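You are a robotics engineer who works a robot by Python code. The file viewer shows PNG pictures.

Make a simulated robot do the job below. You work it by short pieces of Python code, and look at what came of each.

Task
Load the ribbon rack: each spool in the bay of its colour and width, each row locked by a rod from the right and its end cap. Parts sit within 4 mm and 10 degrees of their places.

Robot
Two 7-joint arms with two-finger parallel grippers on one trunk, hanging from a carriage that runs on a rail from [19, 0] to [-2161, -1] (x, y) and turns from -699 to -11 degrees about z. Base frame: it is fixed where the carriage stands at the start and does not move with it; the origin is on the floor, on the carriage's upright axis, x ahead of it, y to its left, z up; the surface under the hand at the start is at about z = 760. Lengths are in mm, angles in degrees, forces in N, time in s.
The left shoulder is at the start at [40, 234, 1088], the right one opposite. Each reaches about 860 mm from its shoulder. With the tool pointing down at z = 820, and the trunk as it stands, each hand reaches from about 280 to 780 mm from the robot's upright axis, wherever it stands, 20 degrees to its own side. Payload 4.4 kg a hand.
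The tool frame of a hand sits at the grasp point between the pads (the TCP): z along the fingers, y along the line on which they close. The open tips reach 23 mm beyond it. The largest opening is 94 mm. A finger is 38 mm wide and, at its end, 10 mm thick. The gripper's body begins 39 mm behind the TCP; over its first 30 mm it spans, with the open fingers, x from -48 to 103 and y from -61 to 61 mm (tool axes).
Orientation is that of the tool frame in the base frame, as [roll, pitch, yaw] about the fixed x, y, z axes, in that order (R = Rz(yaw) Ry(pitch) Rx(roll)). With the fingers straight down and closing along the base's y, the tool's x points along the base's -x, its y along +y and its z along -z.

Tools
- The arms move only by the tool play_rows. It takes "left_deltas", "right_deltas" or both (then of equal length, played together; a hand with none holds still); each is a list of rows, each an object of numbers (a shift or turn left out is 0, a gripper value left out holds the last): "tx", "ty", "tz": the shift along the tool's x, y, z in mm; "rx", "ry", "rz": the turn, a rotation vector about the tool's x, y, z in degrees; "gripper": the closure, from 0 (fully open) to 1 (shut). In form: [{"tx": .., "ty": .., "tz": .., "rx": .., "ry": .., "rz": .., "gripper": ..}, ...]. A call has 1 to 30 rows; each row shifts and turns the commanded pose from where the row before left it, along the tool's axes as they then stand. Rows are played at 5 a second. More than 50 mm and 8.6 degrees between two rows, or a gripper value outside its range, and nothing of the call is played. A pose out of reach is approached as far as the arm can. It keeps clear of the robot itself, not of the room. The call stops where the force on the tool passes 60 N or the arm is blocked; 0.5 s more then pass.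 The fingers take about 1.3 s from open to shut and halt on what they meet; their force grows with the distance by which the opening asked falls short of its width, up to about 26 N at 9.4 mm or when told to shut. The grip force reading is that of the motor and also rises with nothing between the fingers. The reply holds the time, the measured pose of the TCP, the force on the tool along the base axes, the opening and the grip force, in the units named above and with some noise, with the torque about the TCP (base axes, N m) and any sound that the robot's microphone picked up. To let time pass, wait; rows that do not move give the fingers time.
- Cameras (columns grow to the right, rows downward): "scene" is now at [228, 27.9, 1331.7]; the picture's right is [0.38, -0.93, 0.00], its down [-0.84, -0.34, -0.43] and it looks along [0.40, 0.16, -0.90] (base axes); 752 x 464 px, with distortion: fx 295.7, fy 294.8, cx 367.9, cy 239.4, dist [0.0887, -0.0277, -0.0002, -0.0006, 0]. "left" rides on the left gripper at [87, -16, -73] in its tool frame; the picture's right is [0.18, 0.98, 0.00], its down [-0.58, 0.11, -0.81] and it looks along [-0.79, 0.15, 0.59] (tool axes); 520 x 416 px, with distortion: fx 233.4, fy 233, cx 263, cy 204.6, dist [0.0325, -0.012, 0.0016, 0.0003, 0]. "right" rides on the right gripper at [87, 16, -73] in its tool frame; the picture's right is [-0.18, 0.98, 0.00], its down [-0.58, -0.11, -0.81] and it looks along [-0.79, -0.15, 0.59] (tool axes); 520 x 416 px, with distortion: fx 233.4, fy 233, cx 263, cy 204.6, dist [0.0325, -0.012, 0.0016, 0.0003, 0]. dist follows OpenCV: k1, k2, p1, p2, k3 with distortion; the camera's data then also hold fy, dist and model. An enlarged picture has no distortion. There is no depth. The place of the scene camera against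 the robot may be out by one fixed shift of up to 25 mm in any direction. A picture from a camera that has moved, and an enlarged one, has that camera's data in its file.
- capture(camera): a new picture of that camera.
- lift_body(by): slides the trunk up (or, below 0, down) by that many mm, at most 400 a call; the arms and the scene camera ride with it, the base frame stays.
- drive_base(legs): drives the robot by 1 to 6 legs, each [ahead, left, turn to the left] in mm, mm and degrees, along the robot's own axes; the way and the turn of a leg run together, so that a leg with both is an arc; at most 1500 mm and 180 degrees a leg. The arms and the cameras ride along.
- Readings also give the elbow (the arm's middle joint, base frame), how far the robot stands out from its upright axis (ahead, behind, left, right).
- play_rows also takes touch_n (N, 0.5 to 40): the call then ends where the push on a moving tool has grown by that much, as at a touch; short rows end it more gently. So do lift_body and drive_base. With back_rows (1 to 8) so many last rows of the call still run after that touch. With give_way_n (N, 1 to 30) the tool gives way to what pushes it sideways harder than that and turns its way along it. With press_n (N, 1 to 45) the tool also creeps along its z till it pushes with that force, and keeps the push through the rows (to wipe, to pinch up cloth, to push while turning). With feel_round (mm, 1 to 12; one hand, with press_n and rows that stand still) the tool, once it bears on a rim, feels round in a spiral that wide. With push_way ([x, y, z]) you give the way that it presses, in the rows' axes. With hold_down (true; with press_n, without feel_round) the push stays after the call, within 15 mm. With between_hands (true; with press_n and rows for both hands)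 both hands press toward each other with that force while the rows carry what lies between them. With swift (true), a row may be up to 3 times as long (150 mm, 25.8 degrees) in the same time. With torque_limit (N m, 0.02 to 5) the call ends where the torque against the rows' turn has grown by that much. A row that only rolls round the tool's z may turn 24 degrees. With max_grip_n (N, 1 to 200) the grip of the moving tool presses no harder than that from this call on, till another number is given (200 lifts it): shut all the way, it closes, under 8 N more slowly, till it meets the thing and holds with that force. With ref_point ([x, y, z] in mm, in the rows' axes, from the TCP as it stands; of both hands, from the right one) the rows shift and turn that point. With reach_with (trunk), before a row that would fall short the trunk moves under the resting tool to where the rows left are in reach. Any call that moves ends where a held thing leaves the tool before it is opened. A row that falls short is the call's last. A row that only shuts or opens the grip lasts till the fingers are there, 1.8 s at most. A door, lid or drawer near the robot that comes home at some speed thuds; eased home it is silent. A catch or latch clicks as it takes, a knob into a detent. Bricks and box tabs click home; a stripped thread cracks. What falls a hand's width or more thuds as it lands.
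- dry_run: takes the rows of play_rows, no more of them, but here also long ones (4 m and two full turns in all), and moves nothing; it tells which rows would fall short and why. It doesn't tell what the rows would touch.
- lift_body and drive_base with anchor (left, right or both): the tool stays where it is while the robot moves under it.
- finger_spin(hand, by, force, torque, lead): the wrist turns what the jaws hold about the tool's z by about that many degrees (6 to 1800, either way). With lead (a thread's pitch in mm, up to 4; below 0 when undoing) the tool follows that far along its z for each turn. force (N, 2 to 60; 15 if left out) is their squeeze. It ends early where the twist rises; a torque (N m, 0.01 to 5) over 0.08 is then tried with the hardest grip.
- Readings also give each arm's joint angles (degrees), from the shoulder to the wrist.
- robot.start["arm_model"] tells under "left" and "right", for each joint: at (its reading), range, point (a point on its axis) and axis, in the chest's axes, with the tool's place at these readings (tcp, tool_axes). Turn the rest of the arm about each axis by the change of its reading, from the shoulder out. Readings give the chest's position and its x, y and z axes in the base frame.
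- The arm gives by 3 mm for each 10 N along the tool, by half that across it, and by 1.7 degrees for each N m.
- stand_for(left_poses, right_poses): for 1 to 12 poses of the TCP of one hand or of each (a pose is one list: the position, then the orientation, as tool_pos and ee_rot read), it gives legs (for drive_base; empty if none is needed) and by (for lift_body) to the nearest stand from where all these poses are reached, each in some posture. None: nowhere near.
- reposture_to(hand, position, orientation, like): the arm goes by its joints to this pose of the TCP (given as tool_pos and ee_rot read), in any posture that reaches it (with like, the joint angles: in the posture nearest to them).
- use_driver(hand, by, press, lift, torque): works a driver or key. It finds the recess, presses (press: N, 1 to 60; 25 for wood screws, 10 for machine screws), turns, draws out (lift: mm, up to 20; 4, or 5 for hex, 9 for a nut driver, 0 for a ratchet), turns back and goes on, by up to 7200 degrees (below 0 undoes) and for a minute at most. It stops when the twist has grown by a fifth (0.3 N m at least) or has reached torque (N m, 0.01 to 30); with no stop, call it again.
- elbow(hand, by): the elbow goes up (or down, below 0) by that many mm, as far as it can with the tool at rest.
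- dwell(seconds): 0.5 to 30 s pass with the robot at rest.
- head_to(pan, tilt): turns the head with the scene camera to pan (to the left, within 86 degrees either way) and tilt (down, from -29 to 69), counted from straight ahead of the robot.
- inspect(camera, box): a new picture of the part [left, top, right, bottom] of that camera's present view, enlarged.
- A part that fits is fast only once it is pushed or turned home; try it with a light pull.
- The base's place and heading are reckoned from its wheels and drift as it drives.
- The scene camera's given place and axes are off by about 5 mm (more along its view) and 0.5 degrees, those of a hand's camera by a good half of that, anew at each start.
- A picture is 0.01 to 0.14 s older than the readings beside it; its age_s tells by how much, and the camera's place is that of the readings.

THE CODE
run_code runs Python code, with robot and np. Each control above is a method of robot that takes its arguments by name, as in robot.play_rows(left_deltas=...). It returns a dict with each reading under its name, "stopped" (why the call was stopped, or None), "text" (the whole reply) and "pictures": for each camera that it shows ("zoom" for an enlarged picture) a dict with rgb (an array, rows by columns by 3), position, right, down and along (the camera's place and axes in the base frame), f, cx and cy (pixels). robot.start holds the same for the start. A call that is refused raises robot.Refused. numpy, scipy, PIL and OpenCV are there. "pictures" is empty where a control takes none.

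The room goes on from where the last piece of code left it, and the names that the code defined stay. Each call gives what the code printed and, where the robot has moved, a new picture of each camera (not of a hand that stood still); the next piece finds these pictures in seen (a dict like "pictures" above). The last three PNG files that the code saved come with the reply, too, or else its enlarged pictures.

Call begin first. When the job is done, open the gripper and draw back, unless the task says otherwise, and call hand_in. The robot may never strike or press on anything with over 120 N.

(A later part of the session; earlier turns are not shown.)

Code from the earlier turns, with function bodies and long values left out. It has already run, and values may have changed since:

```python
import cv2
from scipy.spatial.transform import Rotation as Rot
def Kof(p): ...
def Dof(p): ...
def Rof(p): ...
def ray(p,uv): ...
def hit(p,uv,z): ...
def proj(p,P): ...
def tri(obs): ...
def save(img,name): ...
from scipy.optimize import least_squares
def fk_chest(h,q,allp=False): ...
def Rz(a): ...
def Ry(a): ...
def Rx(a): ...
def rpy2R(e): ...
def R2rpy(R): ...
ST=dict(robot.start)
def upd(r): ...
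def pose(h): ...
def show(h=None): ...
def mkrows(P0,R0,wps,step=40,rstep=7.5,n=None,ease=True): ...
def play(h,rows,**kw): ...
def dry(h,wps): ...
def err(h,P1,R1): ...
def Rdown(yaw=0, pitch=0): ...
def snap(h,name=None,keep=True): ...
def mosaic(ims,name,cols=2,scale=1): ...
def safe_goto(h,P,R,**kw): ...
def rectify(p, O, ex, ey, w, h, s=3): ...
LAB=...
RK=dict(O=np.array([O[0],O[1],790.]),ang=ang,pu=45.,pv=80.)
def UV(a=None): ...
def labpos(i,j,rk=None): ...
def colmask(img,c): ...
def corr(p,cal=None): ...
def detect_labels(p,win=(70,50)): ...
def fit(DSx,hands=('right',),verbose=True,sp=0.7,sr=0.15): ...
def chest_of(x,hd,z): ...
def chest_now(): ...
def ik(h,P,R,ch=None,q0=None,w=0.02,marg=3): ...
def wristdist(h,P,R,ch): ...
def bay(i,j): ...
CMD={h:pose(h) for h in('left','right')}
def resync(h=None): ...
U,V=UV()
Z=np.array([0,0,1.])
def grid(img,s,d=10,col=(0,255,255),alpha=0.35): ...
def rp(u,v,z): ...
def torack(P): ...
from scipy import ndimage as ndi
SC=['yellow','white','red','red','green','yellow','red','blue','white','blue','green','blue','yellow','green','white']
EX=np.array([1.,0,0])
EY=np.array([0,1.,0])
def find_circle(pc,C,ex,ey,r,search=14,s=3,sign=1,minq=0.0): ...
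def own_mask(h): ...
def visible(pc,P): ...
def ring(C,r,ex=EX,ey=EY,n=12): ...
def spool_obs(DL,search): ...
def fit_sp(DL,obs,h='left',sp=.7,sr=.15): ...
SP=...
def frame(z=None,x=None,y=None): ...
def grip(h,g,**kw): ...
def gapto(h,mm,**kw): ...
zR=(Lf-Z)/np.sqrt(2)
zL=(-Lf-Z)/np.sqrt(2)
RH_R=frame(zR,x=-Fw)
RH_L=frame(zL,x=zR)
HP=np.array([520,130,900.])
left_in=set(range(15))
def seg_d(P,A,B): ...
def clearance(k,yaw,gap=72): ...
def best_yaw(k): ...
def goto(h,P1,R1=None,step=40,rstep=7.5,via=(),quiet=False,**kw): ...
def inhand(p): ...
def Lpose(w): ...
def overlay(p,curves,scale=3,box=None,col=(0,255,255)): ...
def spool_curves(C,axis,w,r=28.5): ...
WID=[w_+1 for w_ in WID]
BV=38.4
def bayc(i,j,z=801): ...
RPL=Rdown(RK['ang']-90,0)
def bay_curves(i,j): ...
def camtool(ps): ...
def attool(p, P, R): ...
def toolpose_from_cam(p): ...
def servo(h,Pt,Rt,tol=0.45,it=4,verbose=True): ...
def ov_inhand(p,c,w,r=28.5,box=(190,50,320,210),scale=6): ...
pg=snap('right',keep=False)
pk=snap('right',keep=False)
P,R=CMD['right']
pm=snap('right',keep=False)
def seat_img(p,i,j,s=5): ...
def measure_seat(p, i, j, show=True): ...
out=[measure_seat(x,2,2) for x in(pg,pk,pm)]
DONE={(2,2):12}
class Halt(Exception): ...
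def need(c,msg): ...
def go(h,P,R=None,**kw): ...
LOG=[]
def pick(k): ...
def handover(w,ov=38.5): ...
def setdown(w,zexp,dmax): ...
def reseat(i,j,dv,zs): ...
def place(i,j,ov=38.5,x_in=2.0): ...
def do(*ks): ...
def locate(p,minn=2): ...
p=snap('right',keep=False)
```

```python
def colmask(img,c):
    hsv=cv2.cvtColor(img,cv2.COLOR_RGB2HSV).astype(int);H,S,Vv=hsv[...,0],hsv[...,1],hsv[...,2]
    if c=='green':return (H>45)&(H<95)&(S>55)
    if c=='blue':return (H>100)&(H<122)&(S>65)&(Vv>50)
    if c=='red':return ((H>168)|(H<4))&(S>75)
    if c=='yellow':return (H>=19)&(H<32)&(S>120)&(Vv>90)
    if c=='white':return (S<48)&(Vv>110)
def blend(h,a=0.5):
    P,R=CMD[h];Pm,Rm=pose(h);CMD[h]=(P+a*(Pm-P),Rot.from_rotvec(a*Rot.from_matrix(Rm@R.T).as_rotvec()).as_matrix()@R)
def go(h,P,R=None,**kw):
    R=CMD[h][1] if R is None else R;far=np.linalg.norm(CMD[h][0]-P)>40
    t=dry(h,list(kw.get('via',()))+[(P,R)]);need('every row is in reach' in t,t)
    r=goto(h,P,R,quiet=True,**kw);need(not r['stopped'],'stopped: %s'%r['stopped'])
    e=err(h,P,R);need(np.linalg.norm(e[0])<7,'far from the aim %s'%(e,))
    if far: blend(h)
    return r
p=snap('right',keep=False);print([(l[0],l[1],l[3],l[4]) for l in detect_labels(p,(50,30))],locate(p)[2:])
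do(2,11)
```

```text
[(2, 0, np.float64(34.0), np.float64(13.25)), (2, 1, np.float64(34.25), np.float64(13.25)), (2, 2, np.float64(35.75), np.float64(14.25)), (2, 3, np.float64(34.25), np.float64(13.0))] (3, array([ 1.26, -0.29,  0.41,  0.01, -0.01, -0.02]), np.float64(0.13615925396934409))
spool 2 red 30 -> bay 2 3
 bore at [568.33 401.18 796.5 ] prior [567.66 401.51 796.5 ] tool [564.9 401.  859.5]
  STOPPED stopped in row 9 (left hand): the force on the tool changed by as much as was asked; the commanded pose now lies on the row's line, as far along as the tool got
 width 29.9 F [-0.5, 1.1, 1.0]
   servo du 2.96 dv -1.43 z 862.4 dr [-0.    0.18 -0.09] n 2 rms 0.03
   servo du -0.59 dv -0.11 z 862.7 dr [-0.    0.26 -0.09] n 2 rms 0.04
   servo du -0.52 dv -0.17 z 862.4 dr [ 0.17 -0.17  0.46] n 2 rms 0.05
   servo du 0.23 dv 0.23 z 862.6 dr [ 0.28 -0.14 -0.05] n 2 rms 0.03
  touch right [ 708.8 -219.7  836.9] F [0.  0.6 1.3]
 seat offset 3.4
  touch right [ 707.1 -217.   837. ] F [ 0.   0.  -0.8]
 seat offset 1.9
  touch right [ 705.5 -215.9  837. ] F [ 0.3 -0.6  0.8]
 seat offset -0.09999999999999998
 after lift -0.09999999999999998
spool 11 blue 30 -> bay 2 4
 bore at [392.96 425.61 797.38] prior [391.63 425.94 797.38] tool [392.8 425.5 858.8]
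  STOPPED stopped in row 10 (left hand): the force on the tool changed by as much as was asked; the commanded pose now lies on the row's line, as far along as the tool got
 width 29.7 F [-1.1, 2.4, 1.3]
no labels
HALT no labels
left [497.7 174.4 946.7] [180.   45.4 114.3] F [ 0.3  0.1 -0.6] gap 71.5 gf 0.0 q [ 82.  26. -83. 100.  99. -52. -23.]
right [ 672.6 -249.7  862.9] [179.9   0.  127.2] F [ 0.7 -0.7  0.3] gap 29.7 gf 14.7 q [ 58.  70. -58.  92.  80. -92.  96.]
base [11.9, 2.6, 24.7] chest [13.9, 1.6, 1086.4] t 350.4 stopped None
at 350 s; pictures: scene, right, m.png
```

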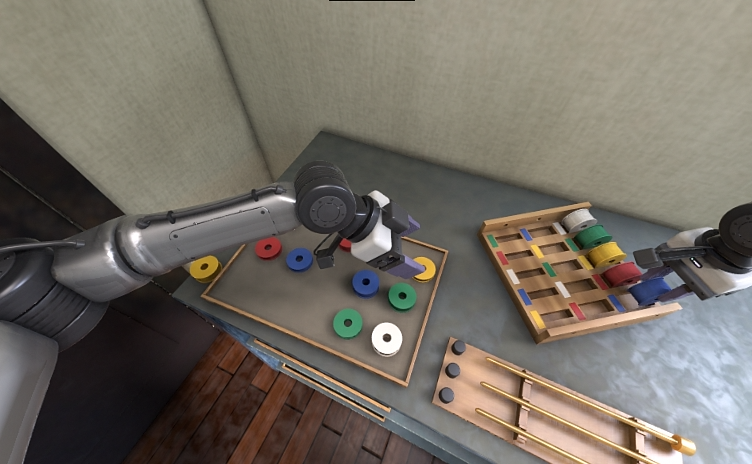

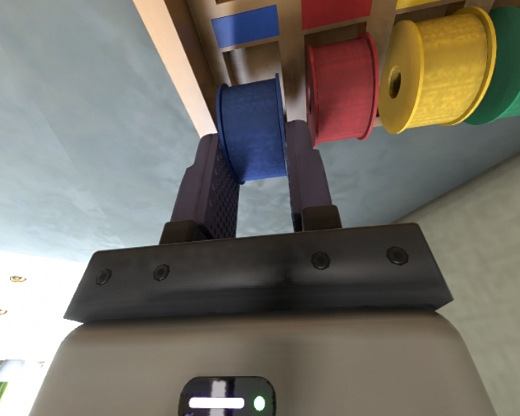

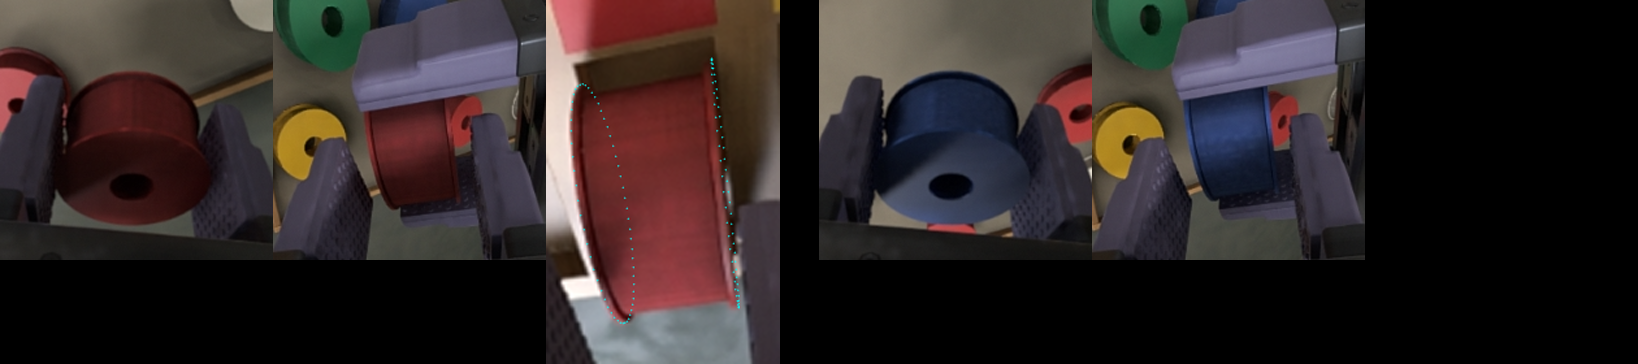

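```python
locate.__defaults__=(1,)
def goto(h,P1,R1=None,step=40,rstep=7.5,via=(),quiet=False,**kw):
    P,R=CMD[h];P1=np.array(P1,float)
    if R1 is None:R1=R
    rows=mkrows(P,R,list(via)+[(P1,R1)],step,rstep);r=None
    for i in range(0,len(rows),30):
        r=upd(robot.play_rows(**{h+'_deltas':rows[i:i+30]},**kw))
        if r['stopped']:break
    e=err(h,P1,R1)
    CMD[h]=(P1,R1.copy())
    if r['stopped']:
        if 'on the row' in r['stopped'] and not via and np.allclose(R,R1,atol=0.02):
            d=(P1-P)/np.linalg.norm(P1-P);t=(pose(h)[0]-P)@d;f=np.clip(t/np.linalg.norm(P1-P),0,1)
            CMD[h]=(P+d*t,R@Rot.from_rotvec(f*Rot.from_matrix(R.T@R1).as_rotvec()).as_matrix())
            if not quiet: print('  touch',h,pose(h)[0],'F',np.array(ST[h+'_force']))
        else: print('  STOPPED',r['stopped']);resync(h)
    elif np.linalg.norm(e[0])>6 or np.linalg.norm(e[1])>2: print('  BIG ERR',h,e);resync(h)
    elif not quiet: print('  goto',h,'err',e[0],e[1])
    return r
def place(i,j,ov=38.5,x_in=1.3,approach=True):
    w=14+8*i;zs=800.4+ov-.8
    tgt=bayc(i,j,zs+23)+x_in*V;P,R=CMD['right']
    if approach: go('right',tgt,RPL,via=[(P-25*zR+[0,0,5],R),(np.array([tgt[0],tgt[1],920.]),RPL)],step=30)
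    p,L=servo('right',tgt,RPL,it=5);need(L is not None,'no labels')
    p=setdown(w,zs,31)
    for n in range(3):
        dv,im=measure_seat(p,i,j);dv+=0.4;print(' seat offset %.2f'%dv)
        if abs(dv)<=1.6 or n==2:break
        p=reseat(i,j,dv,zs)
    P,R=CMD['right'];go('right',P+[0,0,25],R,step=5)
    p=snap('right',keep=False);dv,im=measure_seat(p,i,j);print(' after lift %.2f'%(dv+.4));LOG.append(cv2.resize(im,None,fx=.5,fy=.5,interpolation=cv2.INTER_AREA))
LOG.clear()
place(2,4,42,approach=False);DONE[(2,4)]=11
mosaic(LOG,'m.png',3,1.3)
```

```text
servo du 1.30 dv -2.55 z 862.6 dr [-0.06  0.06 -0.04] n 1 rms 0.00
   servo du -1.03 dv 0.69 z 865.0 dr [-0.11  0.11 -0.42] n 2 rms 0.20
   servo du 0.79 dv -0.81 z 864.3 dr [ 0.09 -0.35  0.45] n 1 rms 0.00
   servo du -0.06 dv 1.02 z 865.9 dr [-0.08  0.   -0.42] n 2 rms 0.20
   servo du 0.67 dv -0.32 z 864.6 dr [-0.06  0.09  0.4 ] n 1 rms 0.00
 seat offset -4.85
 seat offset -2.10
 seat offset -1.85
 after lift -2.60
at 377 s; pictures: scene, right, m.png
```

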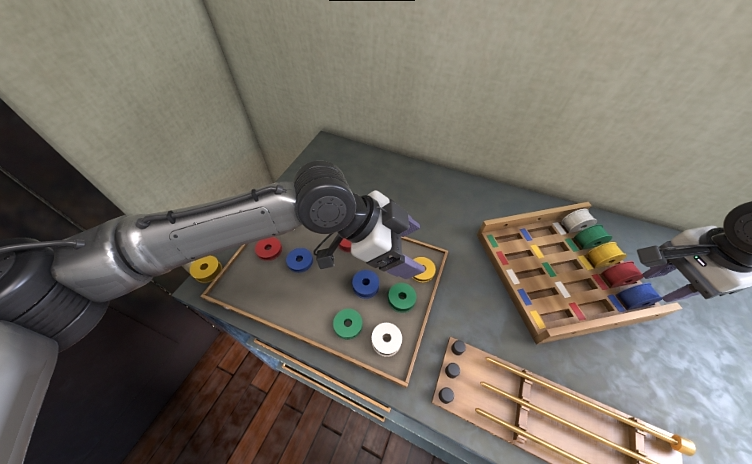

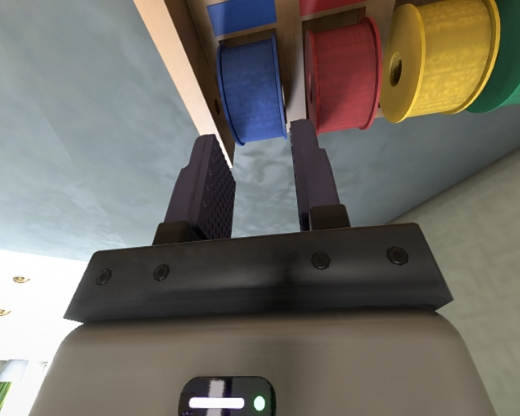

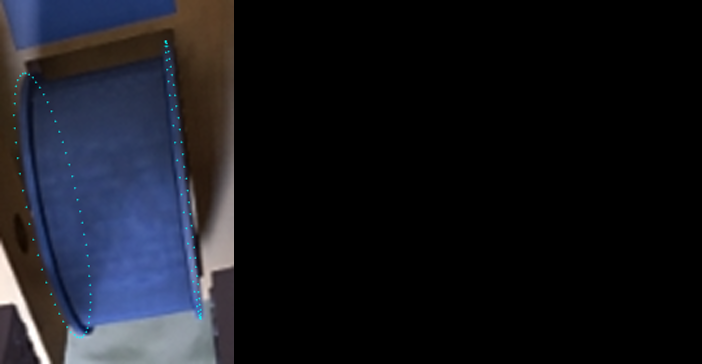

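```python
detect_full=detect_labels
def detect_labels(p,win=(50,30)):
    U,V=UV();out=[];pc=corr(p);s=4
    for i in range(3):
        for j in range(5):
            C=labpos(i,j)
            if not visible(pc,[C+a*U+b*V for a in(-18,18) for b in(0,8)]):continue
            full=visible(pc,[C+a*U-9*V for a in(-18,18)])
            img=rectify(pc,C,-U,-V,win[0],win[1],s)
            m=colmask(img,LAB[i][j]).astype(np.uint8);m=cv2.morphologyEx(m,cv2.MORPH_OPEN,np.ones((5,5),np.uint8))
            n,lb,st,ce=cv2.connectedComponentsWithStats(m);cy,cx=(img.shape[0]-1)/2,(img.shape[1]-1)/2
            k=lb[int(cy)-4,int(cx)]
            if k==0:continue
            x,y,w,h,ar=st[k];mk=lb==k
            if x==0 or y==0 or x+w>=img.shape[1]:continue
            top=np.median(np.argmax(mk[:,x+12:x+w-12],0))-.5 if w>40 else 0
            rows=mk[int(top)+6:int(top)+20];l=np.median(np.argmax(rows,1))-.5;r=img.shape[1]-np.median(np.argmax(rows[:,::-1],1))-.5
            ww=(r-l)/s
            if not 32.5<ww<36.5:continue
            bot=img.shape[0]-np.median(np.argmax(mk[::-1,x+12:x+w-12],0))-.5;hh=(bot-top)/s
            if full and not 11.5<hh<15.5: 
                if hh>=15.5:continue
                full=False
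            a=((l+r)/2-cx)/s;b=((top+bot)/2-cy)/s if full else (top-cy)/s+6.5+(ww-34)/2
            out.append((i,j,proj(pc,C-a*U-b*V)[0],34.1,13.2))
    return out
p=snap('right',keep=False);print(len(detect_labels(p)),locate(p)[2:],measure_seat(p,2,4)[0])
do(10,0)
```

```text
1 (1, array([-0.37, -0.13,  0.  , -0.  ,  0.  ,  0.  ]), np.float64(0.0008003369884972604)) -2.5
spool 10 green 22 -> bay 1 2
 bore at [486.34 159.81 789.68] prior [486.   157.81 789.68] tool [485.1 158.7 860.3]
 width 21.8 F [-1.3, 0.8, 1.1]
   servo du -0.51 dv -0.26 z 862.1 dr [ 0.07  0.16 -0.2 ] n 4 rms 0.17
   servo du 0.33 dv -0.18 z 862.2 dr [ 0.06  0.16 -0.19] n 4 rms 0.12
 seat offset 4.40
 seat offset 4.40
 seat offset -2.60
 after lift -2.60
spool 0 yellow 22 -> bay 1 1
 bore at [377.03 571.31 783.25] prior [376.7  568.98 783.25] tool [374.8 568.9 858.8]
HALT left touch at 781.0
left [377.8 570.6 781. ] [180.    0.   94.9] F [ 0.7 -0.5  0.5] gap 72.0 gf 0.0 q [ 79.  52. -96.  85.  85. -76. -77.]
right [ 692.3 -121.   862.2] [179.9   0.1 127.4] F [ 0.8  0.3 -0.8] gap 26.6 gf 0.1 q [ 66.  54. -62.  87.  76. -97. 106.]
base [12.0, 2.6, 24.7] chest [12.3, 0.1, 1078.1] t 436.9 stopped stopped in row 10 (left hand): the force on the tool changed by as much as was asked; the commanded pose now lies on the row's line, as far along as the tool got
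at 437 s; pictures: scene, right, left, m.png
```

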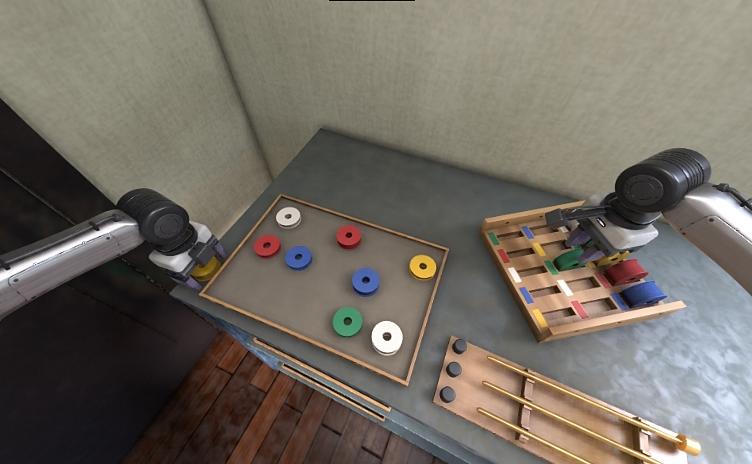

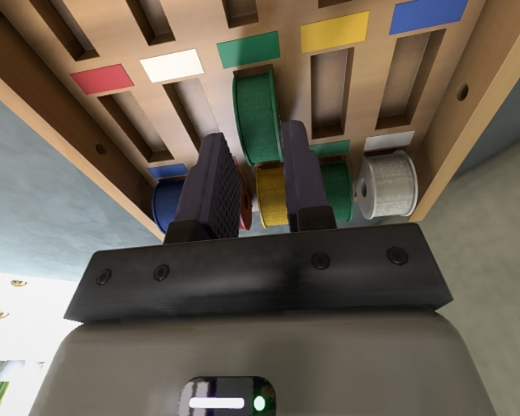

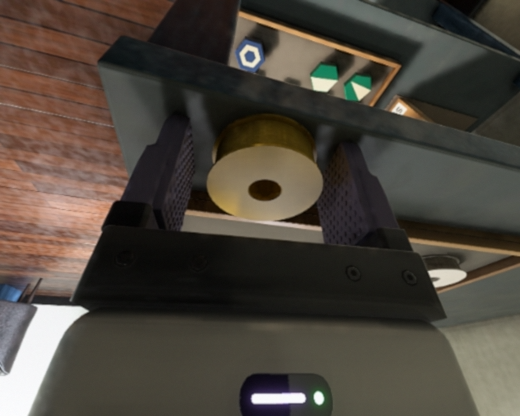

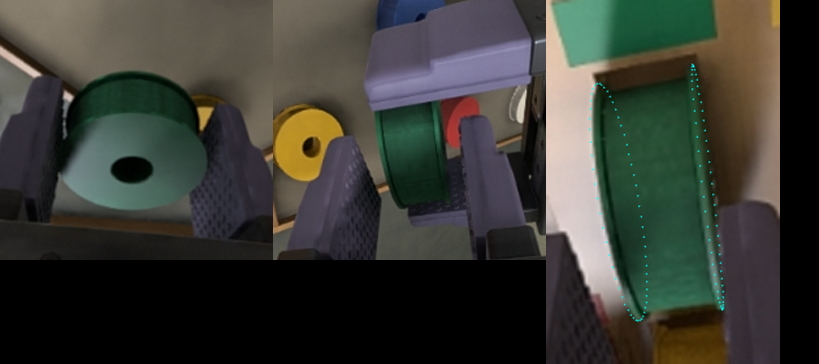

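```python
LOG.clear()
grip('left',1,max_grip_n=14);print(ST['left_finger_gap']);need(53<ST['left_finger_gap']<59,'gap')
P,R=CMD['left'];go('left',[P[0],P[1],870],R,step=15);left_in.discard(0)
handover(22);place(1,1);DONE[(1,1)]=0
do(9)
```

```text
56.1
 width 21.6 F [0.1, 2.2, 0.2]
   servo du 0.68 dv -0.74 z 861.0 dr [ 0.09  0.23 -0.07] n 4 rms 0.13
   servo du -0.68 dv -0.31 z 860.7 dr [-0.08  0.07 -0.09] n 4 rms 0.08
   servo du 0.18 dv 0.85 z 860.7 dr [ 0.17 -0.25 -0.11] n 5 rms 0.07
 seat offset -1.60
 after lift -1.60
spool 9 blue 22 -> bay 1 0
 bore at [484.07 238.26 789.26] prior [483.07 237.93 789.26] tool [484.1 238.1 860. ]
 width 21.9 F [0.2, 0.7, 0.4]
   servo du 0.99 dv -1.34 z 861.8 dr [ 0.12 -0.06 -0.16] n 5 rms 0.10
   servo du -0.40 dv 0.33 z 861.9 dr [ 0.12 -0.02 -0.17] n 5 rms 0.12
 seat offset 3.65
 seat offset -2.60
 seat offset -0.10
 after lift -0.10
at 519 s; pictures: scene, right, left, m.png
```

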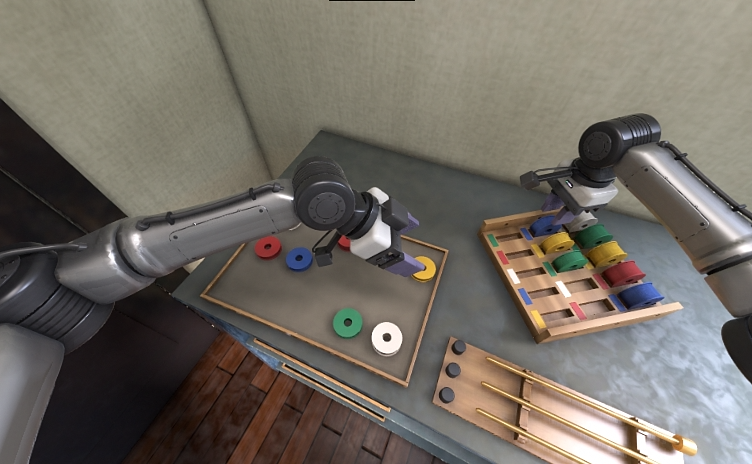

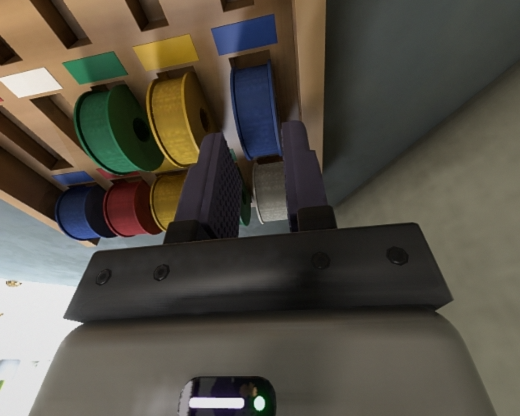

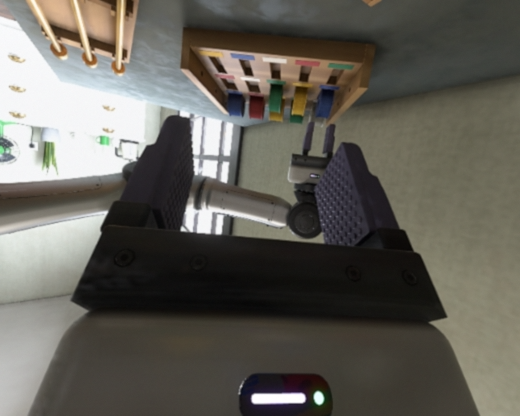

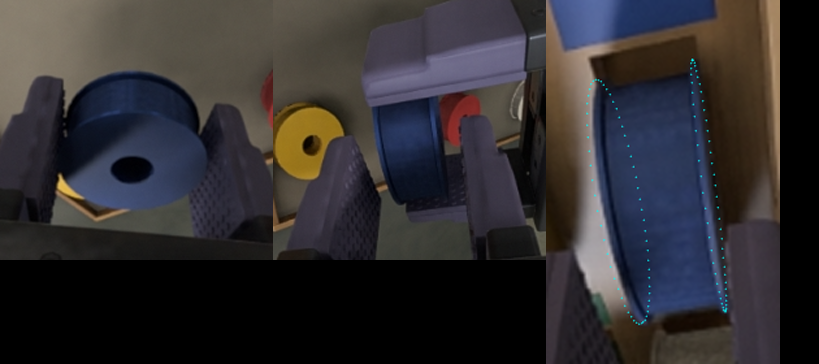

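```python
do(14,3)
```

```text
spool 14 white 22 -> bay 1 3
 bore at [395.31 155.43 790.65] prior [396.31 154.43 790.65] tool [395.1 154.4 860.1]
 width 21.5 F [0.5, -0.2, 0.1]
   servo du 0.27 dv -0.81 z 860.8 dr [-0.28  0.13 -0.25] n 3 rms 0.16
HALT seat at 850.5, expected 838.1
left [499.7 175.6 952.2] [-179.8   45.   114.7] F [ 0.2  0.1 -0.3] gap 72.3 gf 0.0 q [ 79.  26. -79.  99.  97. -55. -22.]
right [ 661.1 -153.6  851. ] [179.8  -0.2 127.5] F [ 1.3 -0.6 -0.6] gap 21.5 gf 15.5 q [ 60.  60. -60.  95.  76. -94. 107.]
base [11.9, 2.6, 24.7] chest [13.2, -0.8, 1086.5] t 550.7 stopped None
at 551 s; pictures: scene, right, m.png
```

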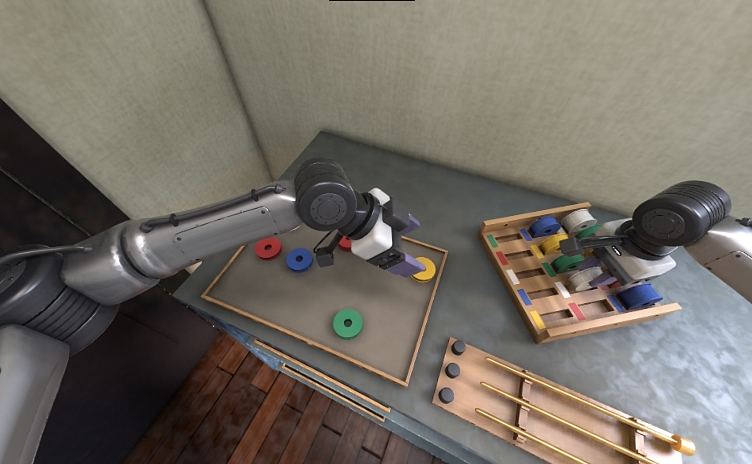

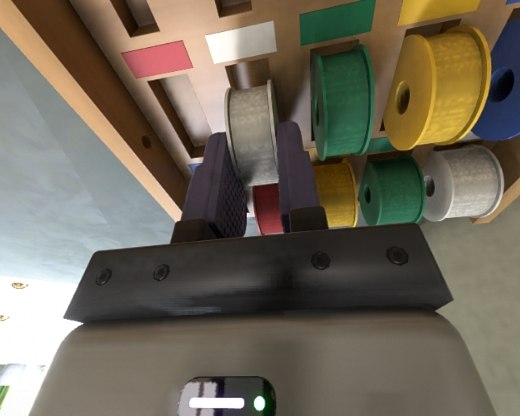

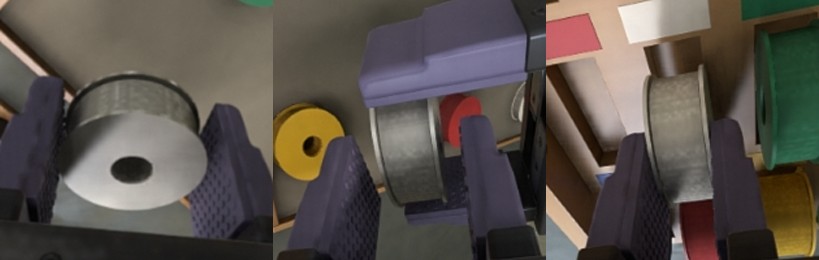

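```python
p=snap('right',keep=False);L=locate(p);print(torack(L[0])-torack(bayc(1,3)),L[2:])
q=attool(p,L[0],L[1])
save(overlay(q,spool_curves(L[0]+L[1]@[1.5,0,38],L[1][:,1],22,28.1)+bay_curves(1,3),6,(190,30,320,200)),'m2.png')
def setdown(w,zexp,dmax,ut=None):
    for n in range(4):
        P,R=CMD['right'];r=goto('right',P-[0,0,dmax],R,step=1.2,touch_n=2.5,quiet=True)
        p=snap('right',keep=False);L=locate(p);z=(L[0][2]+p['tool'][0][2])/2
        if r['stopped'] and abs(z-zexp)<3.2: break
        if ut is None or n==3 or not r['stopped'] or z<zexp: LOG.append(p['rgb'][30:230,150:360]);raise Halt('seat at %.1f, expected %.1f'%(z,zexp))
        du=ut-torack(L[0])[0];print('  caught on rim at %.1f, du %.2f'%(z,du))
        P,R=CMD['right'];go('right',P+[0,0,2.5],R,step=2.5);go('right',P+[0,0,2.5]+np.sign(du)*max(abs(du),.7)*U,R);dmax=20
    print('  seated z %.1f u %.2f'%(z,torack(L[0])[0]-(ut or 0)))
    gapto('right',w+4.6);upd(robot.dwell(seconds=1));return snap('right',keep=False)
def place(i,j,ov=38.5,x_in=1.3,approach=True):
    w=14+8*i;zs=800.4+ov-.8;ut=(2-j)*46.1+0.2
    tgt=bayc(i,j,zs+19)+x_in*V+0.4*U;P,R=CMD['right']
    if approach: go('right',tgt+[0,0,8],RPL,via=[(P-25*zR+[0,0,5],R),(np.array([tgt[0],tgt[1],920.]),RPL)],step=30);go('right',tgt,RPL,step=4)
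    p,L=servo('right',tgt,RPL,it=5,tol=0.4);need(L is not None,'no labels')
    p=setdown(w,zs,27,ut)
    for n in range(3):
        dv,im=measure_seat(p,i,j);dv+=0.4;print(' seat offset %.2f'%dv)
        if abs(dv)<=1.6 or n==2:break
        p=reseat(i,j,dv,zs)
    P,R=CMD['right'];go('right',P+[0,0,25],R,step=5)
    p=snap('right',keep=False);dv,im=measure_seat(p,i,j);print(' after lift %.2f'%(dv+.4));LOG.append(cv2.resize(im,None,fx=.5,fy=.5,interpolation=cv2.INTER_AREA))
P,R=CMD['right'];go('right',P+[0,0,6],R,step=3)
LOG.clear();place(1,3,approach=False);DONE[(1,3)]=14
```

```text
[ 1.12  1.39 49.08] (3, array([-0.89, -1.41, -0.15, -0.02,  0.03, -0.04]), np.float64(0.3126349572417))
   servo du 0.27 dv -0.70 z 854.8 dr [-0.26  0.08 -0.39] n 3 rms 0.16
  caught on rim at 850.4, du 0.06
  caught on rim at 850.7, du -0.77
  seated z 836.7 u -0.57
 seat offset 0.15
 after lift 0.15
at 567 s; pictures: scene, right, m2.png
```

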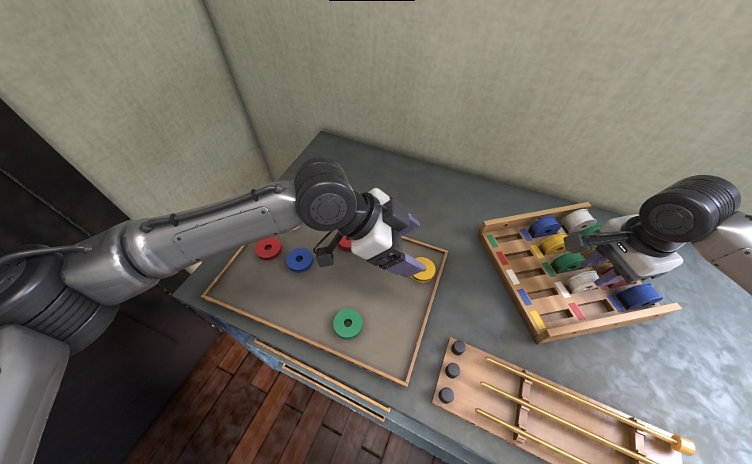

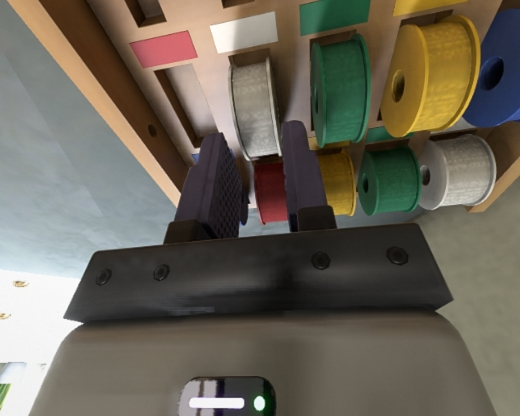

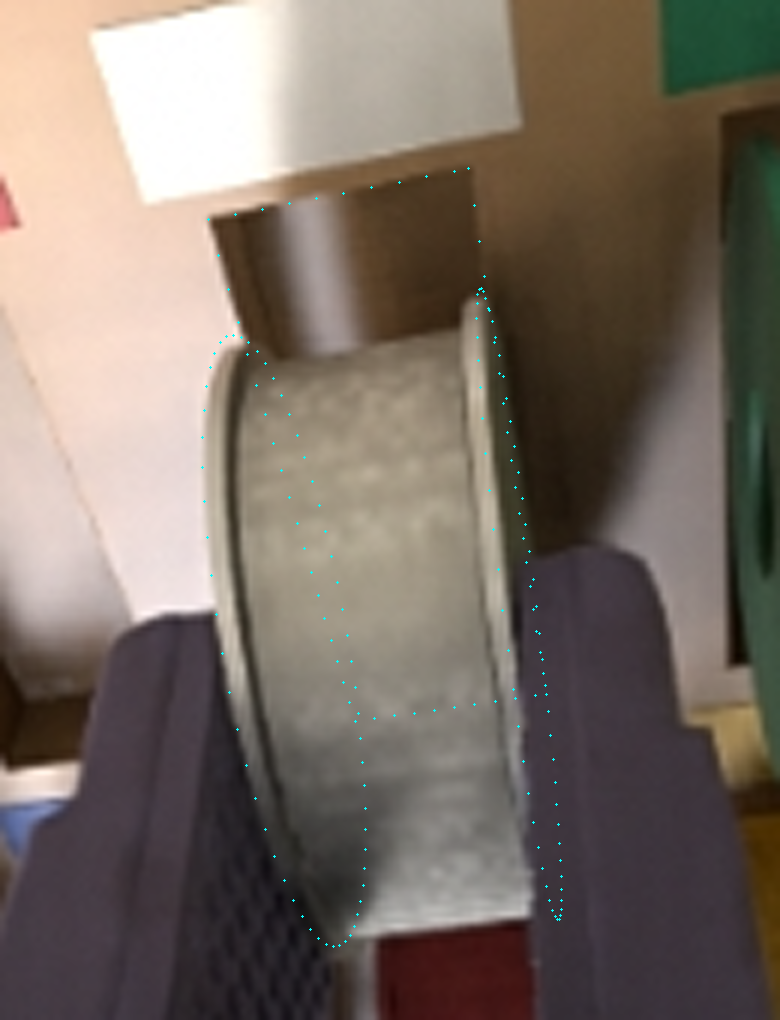

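```python
def place(i,j,ov=38.5,x_in=1.0,approach=True):
    w=14+8*i;zs=800.4+ov-.8;ut=(2-j)*46.1-0.4
    tgt=bayc(i,j,zs+19)+x_in*V-0.3*U;P,R=CMD['right']
    if approach: go('right',tgt+[0,0,8],RPL,via=[(P-25*zR+[0,0,5],R),(np.array([tgt[0],tgt[1],920.]),RPL)],step=30);go('right',tgt,RPL,step=4)
    p,L=servo('right',tgt,RPL,it=5,tol=0.4);need(L is not None,'no labels')
    p=setdown(w,zs,27,ut)
    for n in range(3):
        dv,im=measure_seat(p,i,j);dv+=0.4;print(' seat offset %.2f'%dv)
        if abs(dv)<=1.6 or n==2:break
        p=reseat(i,j,dv,zs)
    P,R=CMD['right'];go('right',P+[0,0,25],R,step=5)
    p=snap('right',keep=False);dv,im=measure_seat(p,i,j);print(' after lift %.2f'%(dv+.4));LOG.append(cv2.resize(im,None,fx=.5,fy=.5,interpolation=cv2.INTER_AREA))
do(3,13)
```

```text
spool 3 red 22 -> bay 1 4
 bore at [571.58 323.34 789.37] prior [570.24 321.   789.37] tool [571.  322.7 861.2]
 width 21.8 F [0.9, -0.6, 0.1]
   servo du 1.14 dv -1.28 z 856.7 dr [0.13 0.34 0.1 ] n 2 rms 0.16
   servo du -0.30 dv 0.07 z 856.7 dr [-0.37  0.12 -0.18] n 2 rms 0.11
  seated z 840.0 u -0.02
 seat offset -3.10
  seated z 839.5 u -93.32
 seat offset -0.10
 after lift 0.65
spool 13 green 14 -> bay 0 0
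 bore at [394.29 234.44 780.89] prior [392.96 234.44 780.89] tool [392.1 233.  860.1]
 width 13.8 F [-0.9, 2.4, 0.3]
   servo du 0.82 dv -0.33 z 856.8 dr [-0.02  0.14 -0.31] n 4 rms 0.20
   servo du -0.20 dv -0.41 z 857.1 dr [-0.17  0.15  0.13] n 4 rms 0.21
  seated z 836.8 u 0.13
 seat offset -0.35
 after lift -0.60
at 651 s; pictures: scene, right, left, m.png
```

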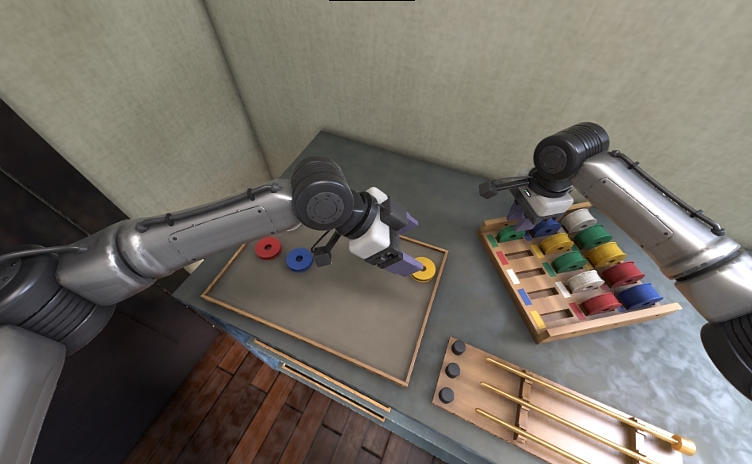

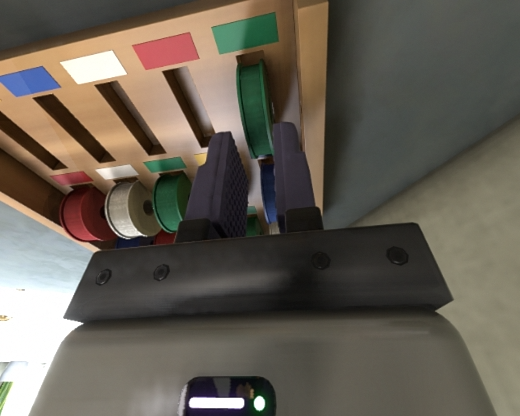

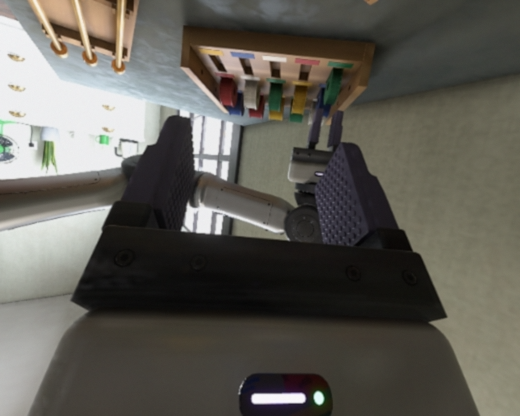

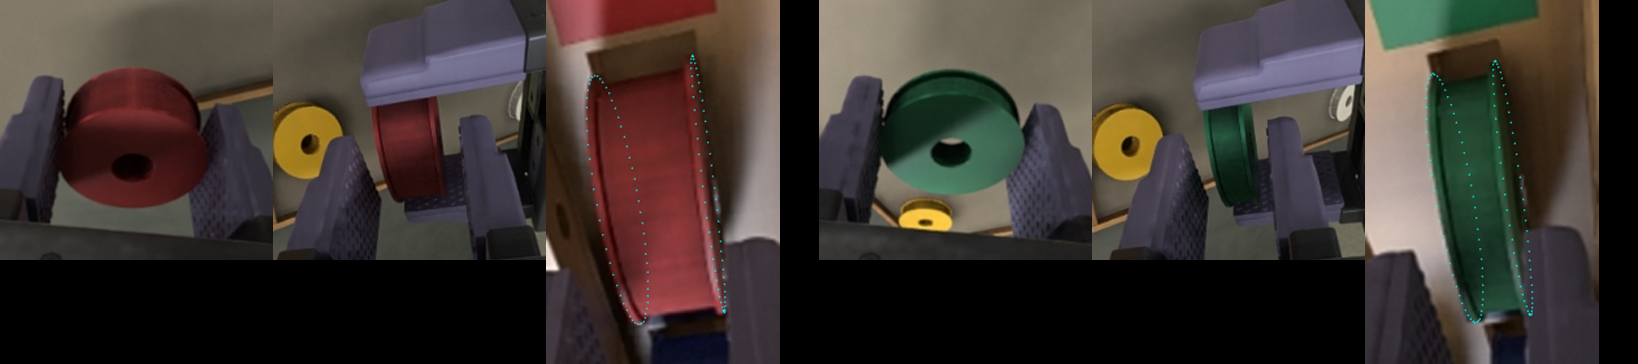

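```python
do(6,1)
```

```text
spool 6 red 14 -> bay 0 1
 bore at [472.81 479.36 781.51] prior [473.81 478.36 781.51] tool [472.  478.5 859.2]
 width 13.6 F [0.2, -0.5, 0.1]
   servo du 0.42 dv 0.36 z 856.1 dr [ 0.27  0.05 -0.11] n 4 rms 0.11
   servo du 0.42 dv 0.36 z 856.2 dr [ 0.27  0.05 -0.1 ] n 4 rms 0.11
   servo du -0.44 dv -0.01 z 856.3 dr [-0.2  -0.17  0.43] n 4 rms 0.16
   servo du -0.59 dv 0.02 z 856.2 dr [-0.19 -0.19 -0.14] n 4 rms 0.12
   servo du 0.92 dv -0.37 z 855.6 dr [-0.01  0.25 -0.09] n 4 rms 0.12
  seated z 838.0 u -0.25
 seat offset -3.35
  seated z 838.1 u 45.65
 seat offset 0.15
 after lift 0.15
spool 1 white 14 -> bay 0 2
 bore at [565.  484.  781.3] prior [556.  481.  781.3] tool [557.5 482.4 859.7]
 width 13.8 F [-1.7, 2.0, 1.3]
   servo du 0.18 dv -0.18 z 856.9 dr [ 0.08 -0.03 -0.32] n 4 rms 0.16
  seated z 835.3 u -0.52
 seat offset 5.40
  seated z 835.6 u -1.08
 seat offset -5.10
  seated z 835.4 u -0.91
 seat offset 2.40
 after lift 2.65
at 750 s; pictures: scene, right, m.png
```

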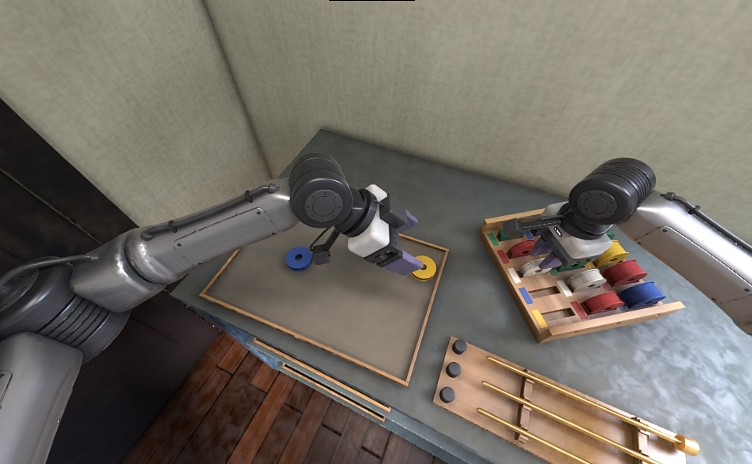

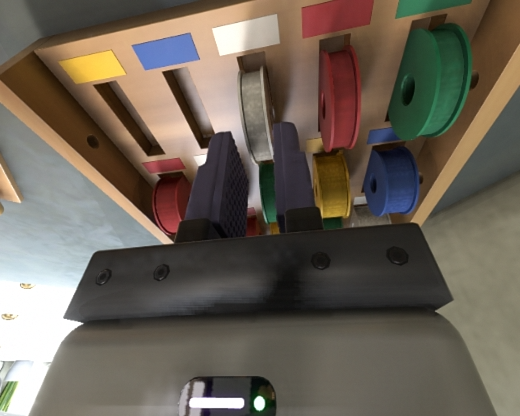

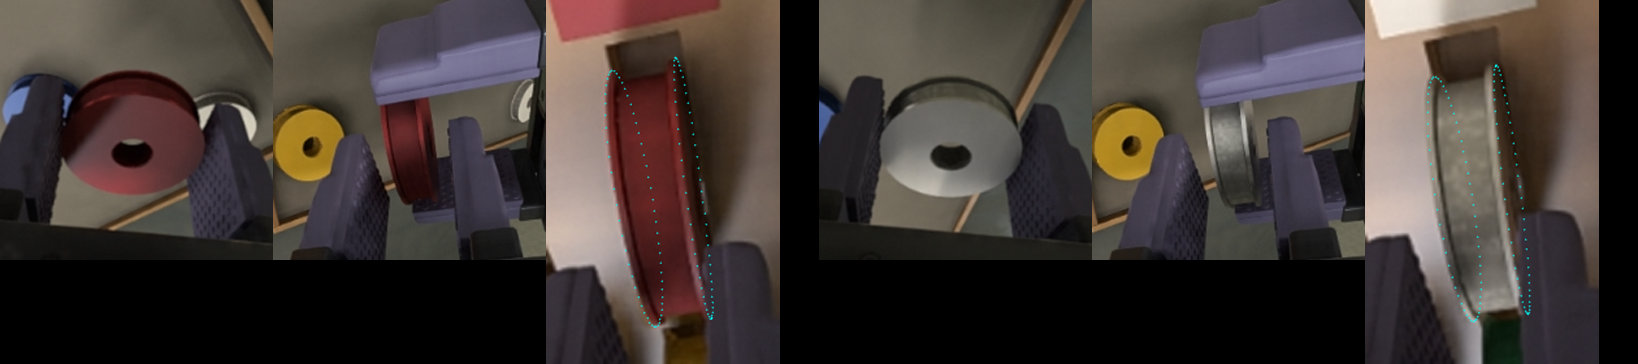

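```python
do(7,5)
```

```text
spool 7 blue 14 -> bay 0 3
 bore at [477.2  399.04 781.39] prior [476.87 398.04 781.39] tool [476.2 398.1 859.4]
 width 13.9 F [0.8, 0.0, -0.2]
   servo du 1.10 dv 1.14 z 857.0 dr [-0.06 -0.08 -0.14] n 3 rms 0.07
   servo du 0.22 dv -0.06 z 856.9 dr [-0.17 -0.16 -0.23] n 3 rms 0.07
  seated z 836.1 u -0.16
 seat offset 2.15
  seated z 836.3 u -46.35
 seat offset 1.15
 after lift 1.15
spool 5 yellow 14 -> bay 0 4
 bore at [568.38 145.19 783.02] prior [567.05 141.86 783.02] tool [567.6 141.6 860. ]
 width 13.9 F [0.4, 0.4, -0.6]
   servo du 1.51 dv 0.92 z 856.9 dr [-0.27  0.01 -0.05] n 2 rms 0.08
   servo du -0.43 dv 0.84 z 857.0 dr [0.24 0.26 0.04] n 2 rms 0.04
   servo du -0.24 dv -0.68 z 856.3 dr [ 0.01 -0.19  0.12] n 2 rms 0.06
  seated z 837.9 u -0.02
 seat offset -3.10
  seated z 837.6 u -92.54
 seat offset -0.60
 after lift -0.85
at 840 s; pictures: scene, right, m.png
```

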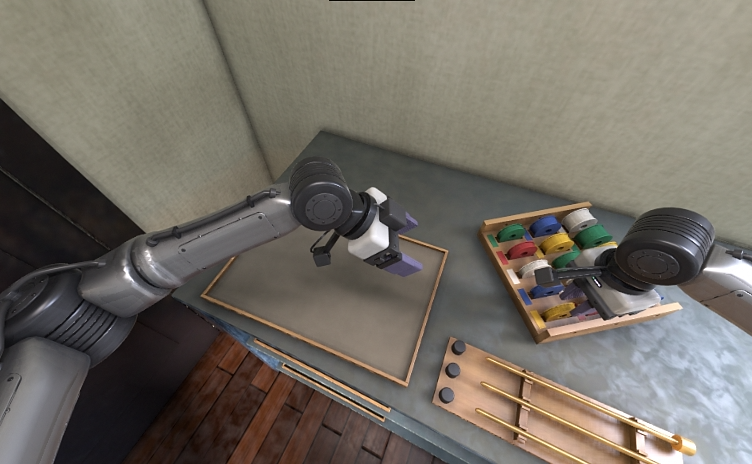

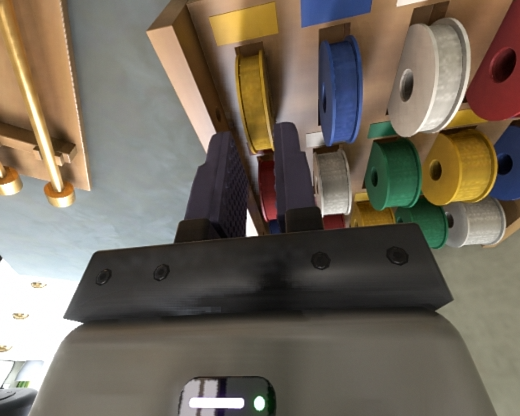

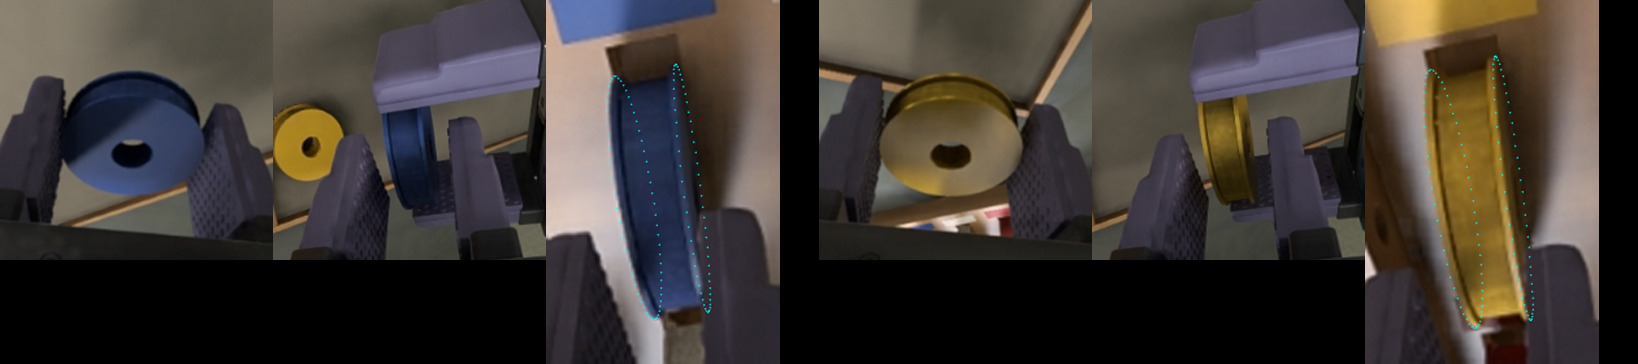

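```python
go('left',[450,330,950],Rdown(0,0));gapto('left',94)
P,R=CMD['right'];go('right',P+[0,0,40],R);gapto('right',94)
def survey(i,u=0,z=880,pitch=-30):
    go('right',rp(u-15,(i-1)*80.2+BV+22,z),Rdown(RK['ang']-90,pitch))
    p=snap('right',keep=False);q,L=seat_img(p,i,0);vc=(i-1)*80.2+BV
    im=rectify(q,rp(0,vc,800.4),-U,-V,260,90,6);H=im.shape[0]
    for d in(-28.1,28.1): im[int((H-1)/2+d*6),::3]=(0,255,255)
    return p,im,[round(measure_seat(p,i,j)[0],2) for j in range(5)],L[2:]
out=[survey(i) for i in(0,1,2)]
for o in out:print(o[2],o[3])
mosaic([o[1] for o in out[::-1]],'m.png',1)
```

```text
[np.float64(-1.0), np.float64(0.0), np.float64(2.0), np.float64(0.5), np.float64(-1.25)] (6, array([-1.62, -0.68, -0.73, -0.  , -0.01, -0.06]), np.float64(0.07520872156624311))
[np.float64(-0.25), np.float64(-2.0), np.float64(-2.75), np.float64(-0.25), np.float64(0.0)] (5, array([ 0.67,  0.41, -1.59, -0.01, -0.01,  0.13]), np.float64(0.2069821540567714))
[np.float64(-0.75), np.float64(1.0), np.float64(-2.0), np.float64(0.25), np.float64(-2.0)] (5, array([ 0.59, -1.64, -1.27,  0.  , -0.03,  0.01]), np.float64(0.1409902314273226))
at 851 s; pictures: scene, right, left, m.png
```

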